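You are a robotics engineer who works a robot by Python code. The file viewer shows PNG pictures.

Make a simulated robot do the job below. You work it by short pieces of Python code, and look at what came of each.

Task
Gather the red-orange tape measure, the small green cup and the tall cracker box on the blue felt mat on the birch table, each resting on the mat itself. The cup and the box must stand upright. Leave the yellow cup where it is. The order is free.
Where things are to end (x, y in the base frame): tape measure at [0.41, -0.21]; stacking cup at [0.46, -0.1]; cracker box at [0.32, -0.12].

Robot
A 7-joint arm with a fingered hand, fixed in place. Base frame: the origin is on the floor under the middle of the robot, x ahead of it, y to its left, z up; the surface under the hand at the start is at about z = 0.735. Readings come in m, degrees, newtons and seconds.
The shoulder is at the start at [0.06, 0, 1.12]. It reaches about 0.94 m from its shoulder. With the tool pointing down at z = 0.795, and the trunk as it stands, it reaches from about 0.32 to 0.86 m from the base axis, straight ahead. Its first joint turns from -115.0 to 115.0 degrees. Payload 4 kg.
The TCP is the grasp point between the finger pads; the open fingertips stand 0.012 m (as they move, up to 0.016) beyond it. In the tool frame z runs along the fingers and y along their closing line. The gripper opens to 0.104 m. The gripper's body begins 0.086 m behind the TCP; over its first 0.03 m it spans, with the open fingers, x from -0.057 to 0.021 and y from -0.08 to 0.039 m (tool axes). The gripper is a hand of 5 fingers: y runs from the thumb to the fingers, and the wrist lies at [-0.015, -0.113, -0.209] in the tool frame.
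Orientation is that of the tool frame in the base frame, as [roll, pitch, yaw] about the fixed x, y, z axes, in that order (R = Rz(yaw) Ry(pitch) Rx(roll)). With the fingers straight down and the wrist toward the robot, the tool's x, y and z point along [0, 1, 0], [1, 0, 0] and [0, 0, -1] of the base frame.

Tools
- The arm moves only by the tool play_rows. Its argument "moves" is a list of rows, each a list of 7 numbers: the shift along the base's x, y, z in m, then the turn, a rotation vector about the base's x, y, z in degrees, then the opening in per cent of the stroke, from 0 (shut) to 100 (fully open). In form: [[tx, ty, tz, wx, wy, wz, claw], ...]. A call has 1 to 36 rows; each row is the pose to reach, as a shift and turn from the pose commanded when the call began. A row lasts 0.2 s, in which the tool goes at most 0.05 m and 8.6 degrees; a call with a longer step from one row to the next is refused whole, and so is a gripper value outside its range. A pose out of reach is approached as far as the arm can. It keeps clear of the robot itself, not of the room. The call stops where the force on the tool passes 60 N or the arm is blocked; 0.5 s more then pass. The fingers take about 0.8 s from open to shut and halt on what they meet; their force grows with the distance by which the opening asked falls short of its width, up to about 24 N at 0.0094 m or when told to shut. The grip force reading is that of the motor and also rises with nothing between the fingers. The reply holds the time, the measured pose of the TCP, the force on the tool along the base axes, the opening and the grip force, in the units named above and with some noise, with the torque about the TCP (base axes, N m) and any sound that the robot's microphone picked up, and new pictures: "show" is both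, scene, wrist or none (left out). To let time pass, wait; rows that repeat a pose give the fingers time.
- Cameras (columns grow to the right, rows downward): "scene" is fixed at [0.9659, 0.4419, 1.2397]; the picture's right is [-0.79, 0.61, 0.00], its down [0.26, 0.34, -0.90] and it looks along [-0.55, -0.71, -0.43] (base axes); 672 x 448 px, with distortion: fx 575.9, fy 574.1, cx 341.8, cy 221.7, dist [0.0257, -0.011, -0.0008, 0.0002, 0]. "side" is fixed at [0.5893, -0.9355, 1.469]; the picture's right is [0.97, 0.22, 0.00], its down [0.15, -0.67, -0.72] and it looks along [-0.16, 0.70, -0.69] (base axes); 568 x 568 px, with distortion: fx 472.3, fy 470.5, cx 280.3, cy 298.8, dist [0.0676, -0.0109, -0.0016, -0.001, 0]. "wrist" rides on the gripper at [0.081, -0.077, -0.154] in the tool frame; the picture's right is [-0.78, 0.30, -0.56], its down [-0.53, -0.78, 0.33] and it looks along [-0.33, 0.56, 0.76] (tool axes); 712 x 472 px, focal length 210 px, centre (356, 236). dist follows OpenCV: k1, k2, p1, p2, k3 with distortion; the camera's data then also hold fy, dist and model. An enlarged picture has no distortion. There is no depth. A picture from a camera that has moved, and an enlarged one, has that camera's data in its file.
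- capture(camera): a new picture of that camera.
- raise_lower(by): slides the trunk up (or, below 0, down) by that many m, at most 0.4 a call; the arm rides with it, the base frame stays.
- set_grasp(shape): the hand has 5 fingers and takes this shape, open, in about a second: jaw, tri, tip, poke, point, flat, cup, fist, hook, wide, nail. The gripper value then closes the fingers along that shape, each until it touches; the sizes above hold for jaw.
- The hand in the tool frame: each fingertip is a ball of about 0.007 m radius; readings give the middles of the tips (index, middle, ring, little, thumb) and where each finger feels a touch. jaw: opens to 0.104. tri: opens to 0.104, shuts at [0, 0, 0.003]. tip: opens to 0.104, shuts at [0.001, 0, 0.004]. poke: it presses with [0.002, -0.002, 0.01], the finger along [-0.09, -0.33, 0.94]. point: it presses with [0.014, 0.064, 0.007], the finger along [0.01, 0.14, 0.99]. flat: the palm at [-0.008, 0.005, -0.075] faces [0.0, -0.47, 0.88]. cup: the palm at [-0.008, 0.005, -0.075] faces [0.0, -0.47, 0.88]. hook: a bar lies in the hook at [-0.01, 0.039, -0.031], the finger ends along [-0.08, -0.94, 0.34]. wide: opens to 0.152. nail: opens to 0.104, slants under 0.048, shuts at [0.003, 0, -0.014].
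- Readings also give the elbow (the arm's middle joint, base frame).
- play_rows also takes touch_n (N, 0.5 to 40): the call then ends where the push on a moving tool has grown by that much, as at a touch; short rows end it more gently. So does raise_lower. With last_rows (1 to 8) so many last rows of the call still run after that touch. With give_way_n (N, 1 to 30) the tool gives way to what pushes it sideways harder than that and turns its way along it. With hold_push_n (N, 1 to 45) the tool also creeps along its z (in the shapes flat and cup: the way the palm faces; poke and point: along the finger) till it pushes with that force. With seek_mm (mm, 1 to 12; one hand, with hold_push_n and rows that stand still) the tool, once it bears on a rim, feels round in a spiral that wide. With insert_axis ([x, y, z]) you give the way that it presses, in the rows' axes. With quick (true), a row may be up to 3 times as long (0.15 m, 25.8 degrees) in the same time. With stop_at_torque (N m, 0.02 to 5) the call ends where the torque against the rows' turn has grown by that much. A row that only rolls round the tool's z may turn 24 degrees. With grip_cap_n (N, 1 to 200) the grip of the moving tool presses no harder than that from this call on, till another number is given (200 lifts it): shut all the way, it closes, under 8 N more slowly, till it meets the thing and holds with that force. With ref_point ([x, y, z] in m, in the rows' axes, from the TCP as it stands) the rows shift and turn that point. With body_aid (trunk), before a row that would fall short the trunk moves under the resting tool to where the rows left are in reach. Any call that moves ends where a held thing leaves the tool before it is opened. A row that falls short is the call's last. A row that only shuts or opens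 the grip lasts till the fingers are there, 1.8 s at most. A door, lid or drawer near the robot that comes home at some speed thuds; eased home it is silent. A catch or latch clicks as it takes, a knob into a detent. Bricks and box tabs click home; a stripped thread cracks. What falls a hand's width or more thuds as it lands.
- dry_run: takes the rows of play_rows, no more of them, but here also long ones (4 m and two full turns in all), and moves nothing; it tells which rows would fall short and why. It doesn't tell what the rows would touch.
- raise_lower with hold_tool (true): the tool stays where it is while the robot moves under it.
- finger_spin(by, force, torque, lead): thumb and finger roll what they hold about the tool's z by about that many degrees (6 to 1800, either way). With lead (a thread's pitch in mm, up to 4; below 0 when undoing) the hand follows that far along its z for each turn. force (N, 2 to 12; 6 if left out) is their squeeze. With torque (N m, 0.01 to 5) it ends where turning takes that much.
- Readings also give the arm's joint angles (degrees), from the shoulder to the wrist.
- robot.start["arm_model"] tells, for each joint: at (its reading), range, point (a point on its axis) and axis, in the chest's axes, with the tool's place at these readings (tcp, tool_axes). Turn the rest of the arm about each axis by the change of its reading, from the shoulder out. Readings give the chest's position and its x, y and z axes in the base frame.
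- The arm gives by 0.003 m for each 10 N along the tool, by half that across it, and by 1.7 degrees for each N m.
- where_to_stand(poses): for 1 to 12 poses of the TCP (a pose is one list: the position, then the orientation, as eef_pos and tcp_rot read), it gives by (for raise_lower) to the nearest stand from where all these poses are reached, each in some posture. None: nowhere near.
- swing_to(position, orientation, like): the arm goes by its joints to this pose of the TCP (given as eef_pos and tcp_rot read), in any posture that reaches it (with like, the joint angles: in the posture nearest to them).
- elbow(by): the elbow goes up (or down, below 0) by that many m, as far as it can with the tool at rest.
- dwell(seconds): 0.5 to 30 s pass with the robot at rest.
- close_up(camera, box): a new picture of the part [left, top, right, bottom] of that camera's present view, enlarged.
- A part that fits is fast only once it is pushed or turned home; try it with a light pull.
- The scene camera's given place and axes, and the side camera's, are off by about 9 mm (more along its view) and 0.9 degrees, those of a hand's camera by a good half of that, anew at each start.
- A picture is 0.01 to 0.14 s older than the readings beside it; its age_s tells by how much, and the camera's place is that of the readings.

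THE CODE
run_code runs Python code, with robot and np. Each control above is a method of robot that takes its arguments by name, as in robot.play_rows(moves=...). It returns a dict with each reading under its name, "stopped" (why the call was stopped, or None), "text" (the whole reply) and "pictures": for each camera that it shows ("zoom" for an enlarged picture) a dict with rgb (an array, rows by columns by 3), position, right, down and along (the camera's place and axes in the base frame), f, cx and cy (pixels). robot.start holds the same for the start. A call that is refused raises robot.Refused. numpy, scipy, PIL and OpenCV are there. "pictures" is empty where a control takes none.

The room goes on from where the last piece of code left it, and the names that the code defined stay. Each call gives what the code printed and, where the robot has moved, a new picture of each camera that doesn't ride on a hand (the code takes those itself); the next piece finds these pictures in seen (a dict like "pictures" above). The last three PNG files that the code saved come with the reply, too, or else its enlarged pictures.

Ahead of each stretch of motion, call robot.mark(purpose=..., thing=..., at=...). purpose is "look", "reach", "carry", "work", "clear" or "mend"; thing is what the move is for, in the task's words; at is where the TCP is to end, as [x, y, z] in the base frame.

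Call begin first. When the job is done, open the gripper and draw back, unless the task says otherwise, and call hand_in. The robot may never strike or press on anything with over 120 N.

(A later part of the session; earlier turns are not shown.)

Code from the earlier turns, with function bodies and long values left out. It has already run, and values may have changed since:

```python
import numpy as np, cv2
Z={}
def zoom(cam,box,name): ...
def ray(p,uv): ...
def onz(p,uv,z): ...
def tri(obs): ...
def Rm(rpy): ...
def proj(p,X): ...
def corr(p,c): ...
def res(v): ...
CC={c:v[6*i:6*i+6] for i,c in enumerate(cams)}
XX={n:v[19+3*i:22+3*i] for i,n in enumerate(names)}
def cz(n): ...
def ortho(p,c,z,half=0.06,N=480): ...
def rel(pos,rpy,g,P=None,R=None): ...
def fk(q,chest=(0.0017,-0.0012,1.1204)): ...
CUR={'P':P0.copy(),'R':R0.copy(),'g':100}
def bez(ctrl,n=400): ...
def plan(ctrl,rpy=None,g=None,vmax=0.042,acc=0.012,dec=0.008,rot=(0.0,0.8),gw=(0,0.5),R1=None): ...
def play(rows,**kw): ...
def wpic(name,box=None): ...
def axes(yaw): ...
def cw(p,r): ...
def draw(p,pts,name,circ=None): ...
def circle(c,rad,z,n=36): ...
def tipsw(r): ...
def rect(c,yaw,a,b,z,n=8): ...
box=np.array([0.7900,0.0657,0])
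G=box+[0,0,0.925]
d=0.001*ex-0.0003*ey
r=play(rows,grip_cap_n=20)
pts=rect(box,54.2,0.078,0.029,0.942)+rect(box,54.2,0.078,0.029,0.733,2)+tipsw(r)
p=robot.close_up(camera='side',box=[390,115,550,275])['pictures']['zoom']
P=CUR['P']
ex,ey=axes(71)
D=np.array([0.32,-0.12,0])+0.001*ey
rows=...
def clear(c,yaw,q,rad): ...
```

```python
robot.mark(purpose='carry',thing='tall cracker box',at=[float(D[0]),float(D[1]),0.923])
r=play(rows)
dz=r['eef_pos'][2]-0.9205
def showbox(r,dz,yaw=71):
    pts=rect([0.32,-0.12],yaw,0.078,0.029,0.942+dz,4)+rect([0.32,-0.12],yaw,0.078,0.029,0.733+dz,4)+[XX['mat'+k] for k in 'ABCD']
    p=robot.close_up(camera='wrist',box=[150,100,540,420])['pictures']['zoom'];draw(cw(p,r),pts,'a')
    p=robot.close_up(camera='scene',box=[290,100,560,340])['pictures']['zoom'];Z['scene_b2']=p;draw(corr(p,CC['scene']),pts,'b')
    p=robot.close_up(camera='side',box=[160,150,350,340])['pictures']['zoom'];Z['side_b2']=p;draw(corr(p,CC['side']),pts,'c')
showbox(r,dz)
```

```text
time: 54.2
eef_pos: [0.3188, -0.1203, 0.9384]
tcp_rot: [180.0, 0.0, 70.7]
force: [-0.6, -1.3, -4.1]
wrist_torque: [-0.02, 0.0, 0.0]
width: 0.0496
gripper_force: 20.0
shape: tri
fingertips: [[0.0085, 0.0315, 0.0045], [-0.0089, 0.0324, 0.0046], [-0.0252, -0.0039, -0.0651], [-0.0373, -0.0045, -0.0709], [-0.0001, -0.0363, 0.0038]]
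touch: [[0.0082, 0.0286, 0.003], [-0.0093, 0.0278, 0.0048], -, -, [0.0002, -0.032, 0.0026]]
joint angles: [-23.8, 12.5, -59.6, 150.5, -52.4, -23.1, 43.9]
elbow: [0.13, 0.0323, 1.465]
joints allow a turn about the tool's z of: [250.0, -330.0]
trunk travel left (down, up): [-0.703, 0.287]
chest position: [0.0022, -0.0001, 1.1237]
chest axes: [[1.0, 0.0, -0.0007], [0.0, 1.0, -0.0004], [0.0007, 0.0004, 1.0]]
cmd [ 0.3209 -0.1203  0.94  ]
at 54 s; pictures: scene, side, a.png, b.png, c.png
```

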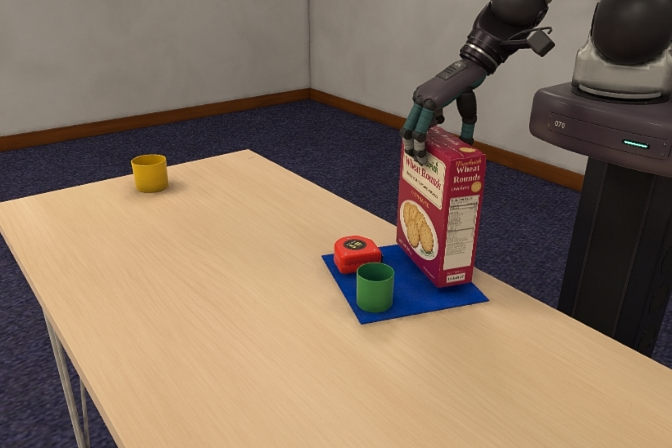

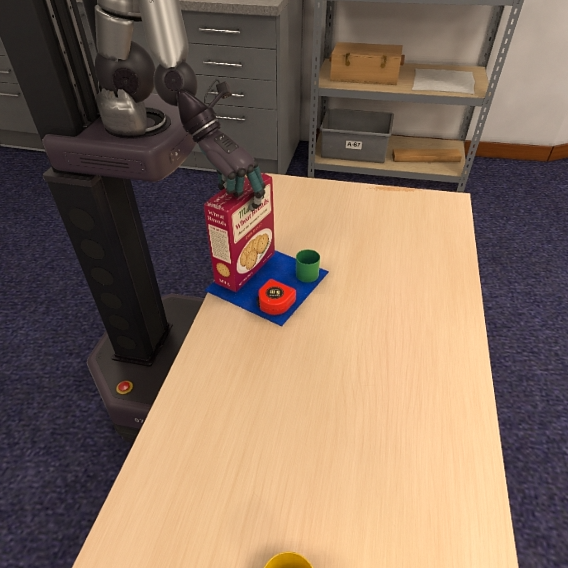

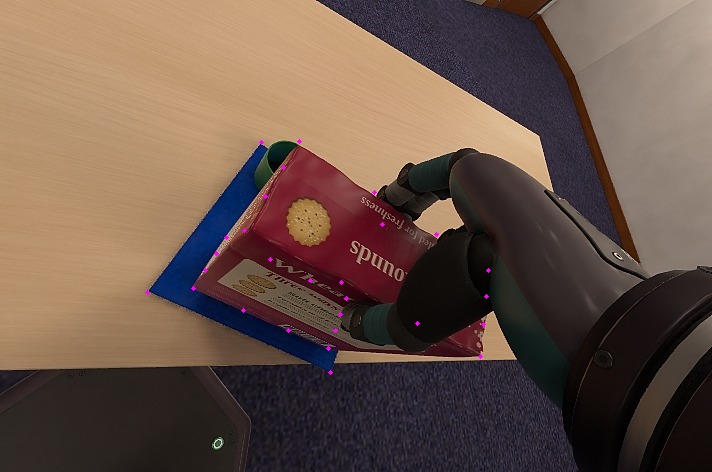

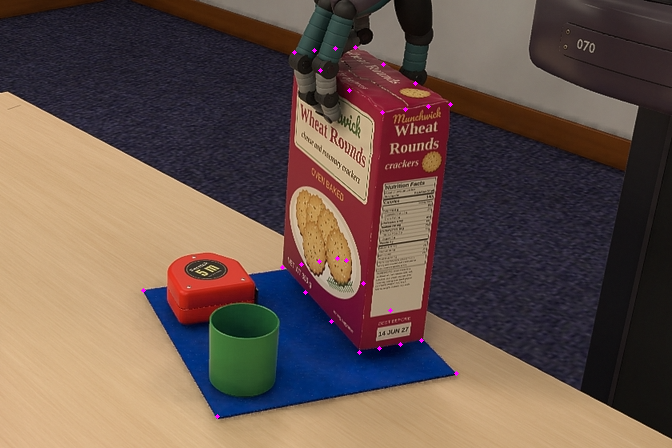

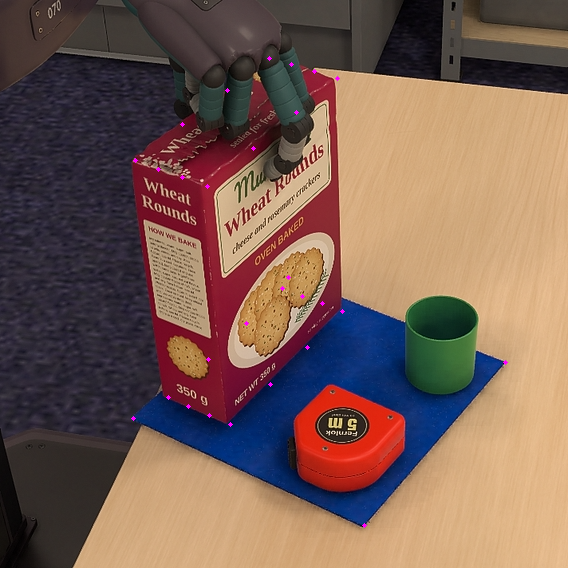

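```python
rows=[[0.001,0,-0.004,0,0,0,0]]+[[0.0015,0,-z,0,0,0,0] for z in (0.008,0.011,0.0135,0.0155,0.017,0.0185,0.02,0.0215)]
print(robot.dry_run(moves=rows)['text'])
r=play(rows,touch_n=4.5)
showbox(r,0.003)
```

```text
every row is in reach
fingertips at the last pose, as now bent (base frame): [[0.355, -0.123, 0.914], [0.349, -0.14, 0.914], [0.309, -0.143, 0.983], [0.304, -0.154, 0.989], [0.287, -0.109, 0.915]]
time: 56.3
eef_pos: [0.3216, -0.1197, 0.9242]
tcp_rot: [180.0, 0.0, 70.7]
force: [-0.5, 1.0, -3.3]
wrist_torque: [-0.01, 0.05, -0.01]
width: 0.0496
gripper_force: 19.9
shape: tri
fingertips: [[0.0085, 0.0309, 0.0045], [-0.0089, 0.0324, 0.0046], [-0.0252, -0.0039, -0.0651], [-0.0373, -0.0045, -0.0709], [-0.0001, -0.0363, 0.0038]]
touch: [[0.008, 0.0265, 0.0038], [-0.0088, 0.0283, 0.0041], -, -, [0.0005, -0.032, 0.0033]]
joint angles: [-21.0, 20.5, -57.1, 150.6, -49.0, -30.6, 43.5]
elbow: [0.1745, 0.0444, 1.448]
joints allow a turn about the tool's z of: [250.0, -330.0]
trunk travel left (down, up): [-0.704, 0.286]
chest position: [0.0024, -0.0001, 1.1236]
chest axes: [[1.0, 0.0, -0.0009], [0.0, 1.0, -0.0005], [0.0009, 0.0005, 1.0]]
stopped in row 8: the force on the tool changed by as much as was asked; the commanded pose now lies on the row's line, as far along as the tool got
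cmd [ 0.3216 -0.1197  0.9242]
at 56 s; pictures: scene, side, a.png, b.png, c.png
```

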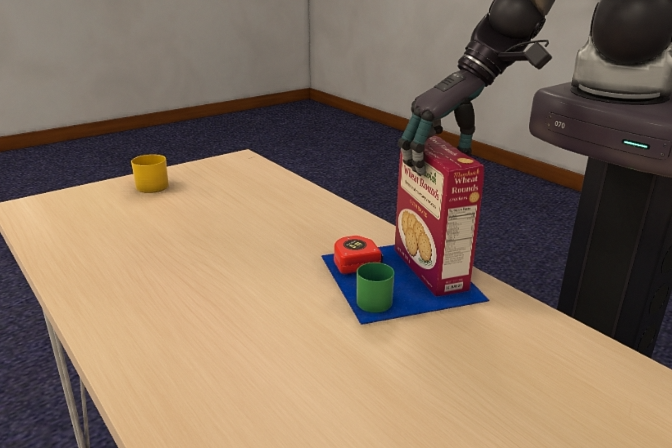

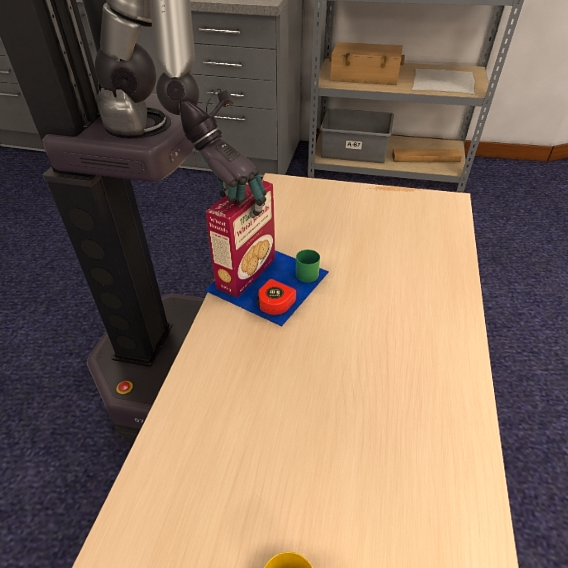

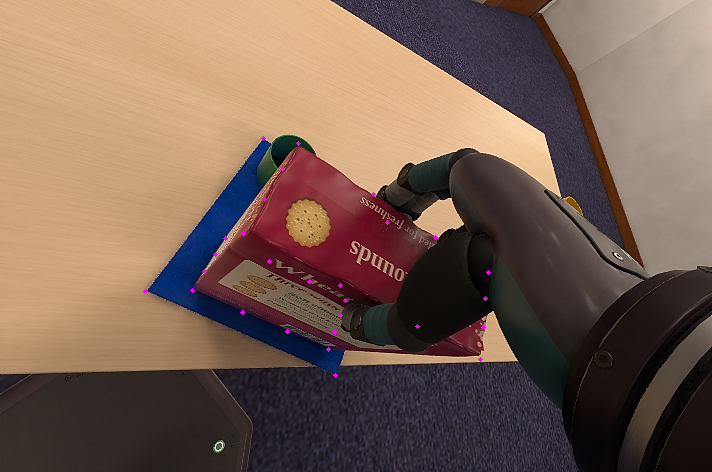

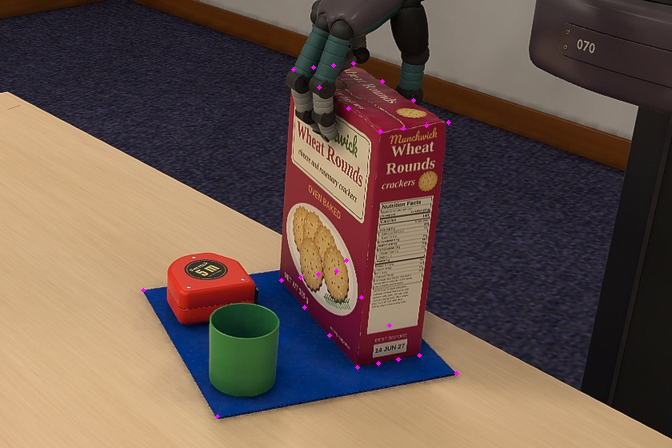

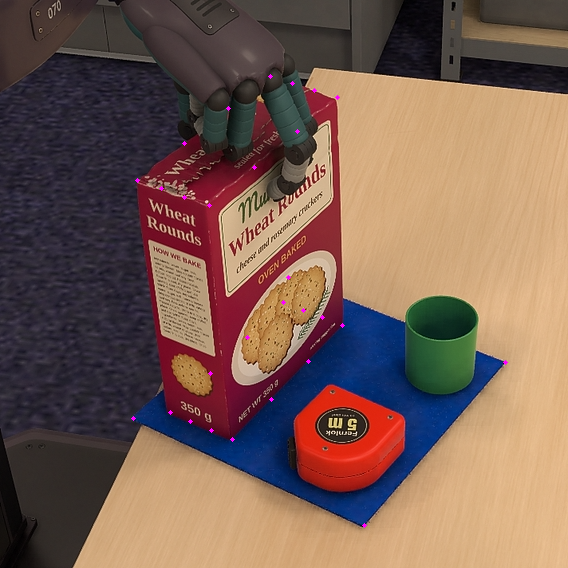

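```python
robot.mark(purpose='clear',thing='tall cracker box',at=[0.36,-0.135,1.06])
r=play([[0,0,-0.0012,0,0,0,0],[0,0,-0.0012,0,0,0,56],[0,0,0.0005,0,0,0,75],[0,0,0.002,0,0,0,100]])
P=CUR['P']
rows=plan([P+[0,0,0.05],P+[0.002,0,0.09],[0.36,-0.135,1.06]],acc=0.008,dec=0.008)
t=robot.dry_run(moves=rows)['text'];print(t)
if t.startswith('every row') and r['stopped'] is None:
    r=play(rows)
    showbox(r,0.003)
```

```text
time: 58.2
eef_pos: [0.322, -0.1211, 0.9254]
tcp_rot: [180.0, 0.0, 70.7]
force: [-0.7, -0.8, -0.8]
wrist_torque: [-0.04, 0.05, 0.01]
width: 0.0963
gripper_force: 0.1
shape: tri
fingertips: [[0.0092, 0.0559, 0.0038], [-0.0079, 0.0587, 0.0042], [-0.025, -0.0067, -0.0556], [-0.0356, -0.0083, -0.0626], [-0.0004, -0.0586, 0.0006]]
joint angles: [-21.1, 20.0, -57.1, 150.5, -49.2, -30.0, 43.6]
elbow: [0.1715, 0.0419, 1.4549]
joints allow a turn about the tool's z of: [250.0, -330.0]
trunk travel left (down, up): [-0.704, 0.286]
chest position: [0.0022, 0.0, 1.1237]
chest axes: [[1.0, 0.0, -0.0007], [0.0, 1.0, -0.0005], [0.0007, 0.0005, 1.0]]
cmd [ 0.3216 -0.1197  0.9262]
every row is in reach
fingertips at the last pose, as now bent (base frame): [[0.417, -0.146, 1.057], [0.413, -0.163, 1.056], [0.345, -0.157, 1.116], [0.34, -0.167, 1.123], [0.304, -0.117, 1.059]]
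time: 60.6
eef_pos: [0.3604, -0.1368, 1.0596]
tcp_rot: [180.0, 0.0, 70.7]
force: [-0.6, 0.5, -0.3]
wrist_torque: [0.0, 0.0, -0.01]
width: 0.0963
gripper_force: 0.1
shape: tri
fingertips: [[0.0088, 0.0571, 0.0028], [-0.0079, 0.0587, 0.0042], [-0.0248, -0.0063, -0.0552], [-0.0368, -0.0083, -0.0617], [-0.0004, -0.0586, 0.0006]]
joint angles: [-22.6, -17.7, -46.5, 136.0, -24.1, 20.6, 12.6]
elbow: [-0.0351, -0.039, 1.4568]
joints allow a turn about the tool's z of: [220.0, 0.0]
trunk travel left (down, up): [-0.704, 0.286]
chest position: [0.0006, -0.0006, 1.1234]
chest axes: [[1.0, 0.0, -0.0002], [0.0, 1.0, -0.0002], [0.0002, 0.0002, 1.0]]
cmd [ 0.36  -0.135  1.06 ]
at 61 s; pictures: scene, side, a.png, b.png, c.png
```

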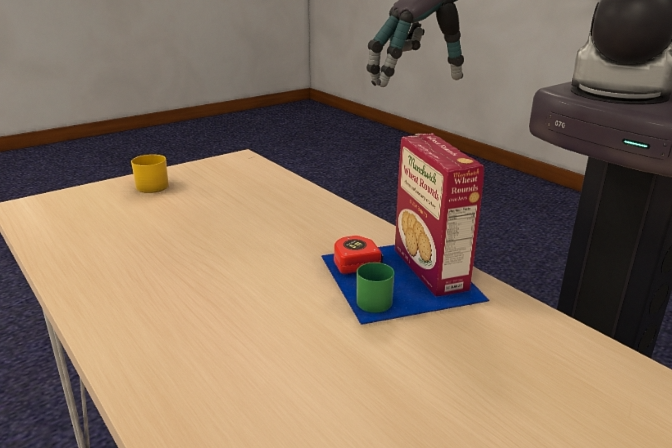

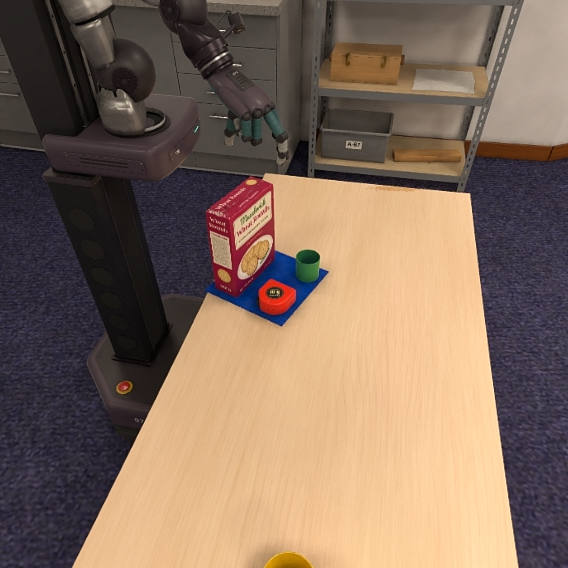

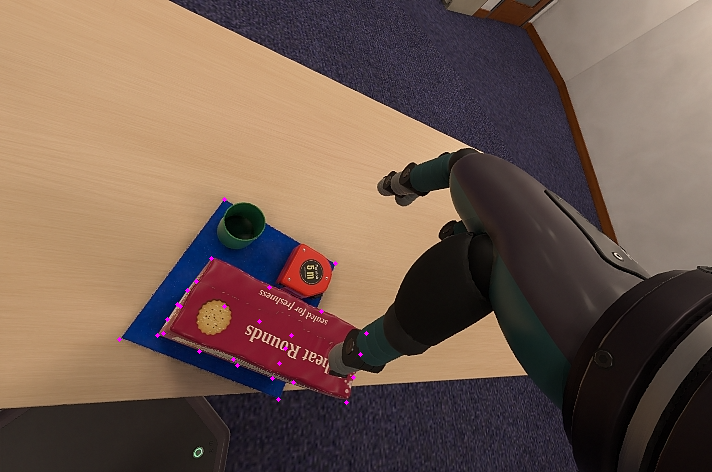

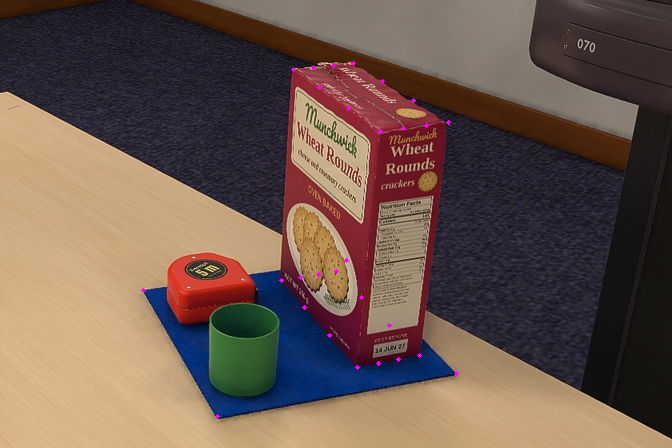

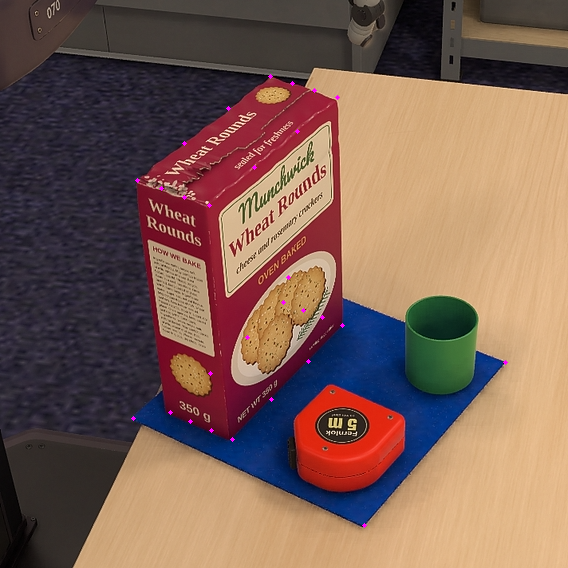

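```python
a,b=cz('side_b2'),cz('scene_b2')
print('cup',tri([(a,(442,319)),(b,(244,322))]))
print('tape',tri([(a,(342,426)),(b,(206,270))]))
c1=tri([(a,(137,182)),(b,(352,63))])[0];c2=tri([(a,(337,100)),(b,(378,133))])[0]
print('box',(c1+c2)/2,c1,c2)
for n,s in (('start',robot.start['pictures']['scene']['rgb']),('now',seen['scene']['rgb'])):
    q=s[140:200,120:180].astype(int);m=(q[...,2]<60)&(q[...,0]>120);print('yellow cup px',n,np.argwhere(m).mean(0),m.sum())
```

```text
cup (array([ 0.4614, -0.0989,  0.7912]), [0.0003, 0.0003])
tape (array([ 0.4091, -0.2103,  0.7727]), [0.0002, 0.0002])
box [ 0.3202 -0.1213  0.9438] [ 0.2673 -0.1858  0.9445] [ 0.3731 -0.0567  0.9431]
yellow cup px start [32.0217 29.5849] 1060
yellow cup px now [32.0158 29.493 ] 1075
at 61 s; pictures: none, as the robot has not moved
```

Request:
hand_in()

```text
Handed in.
```

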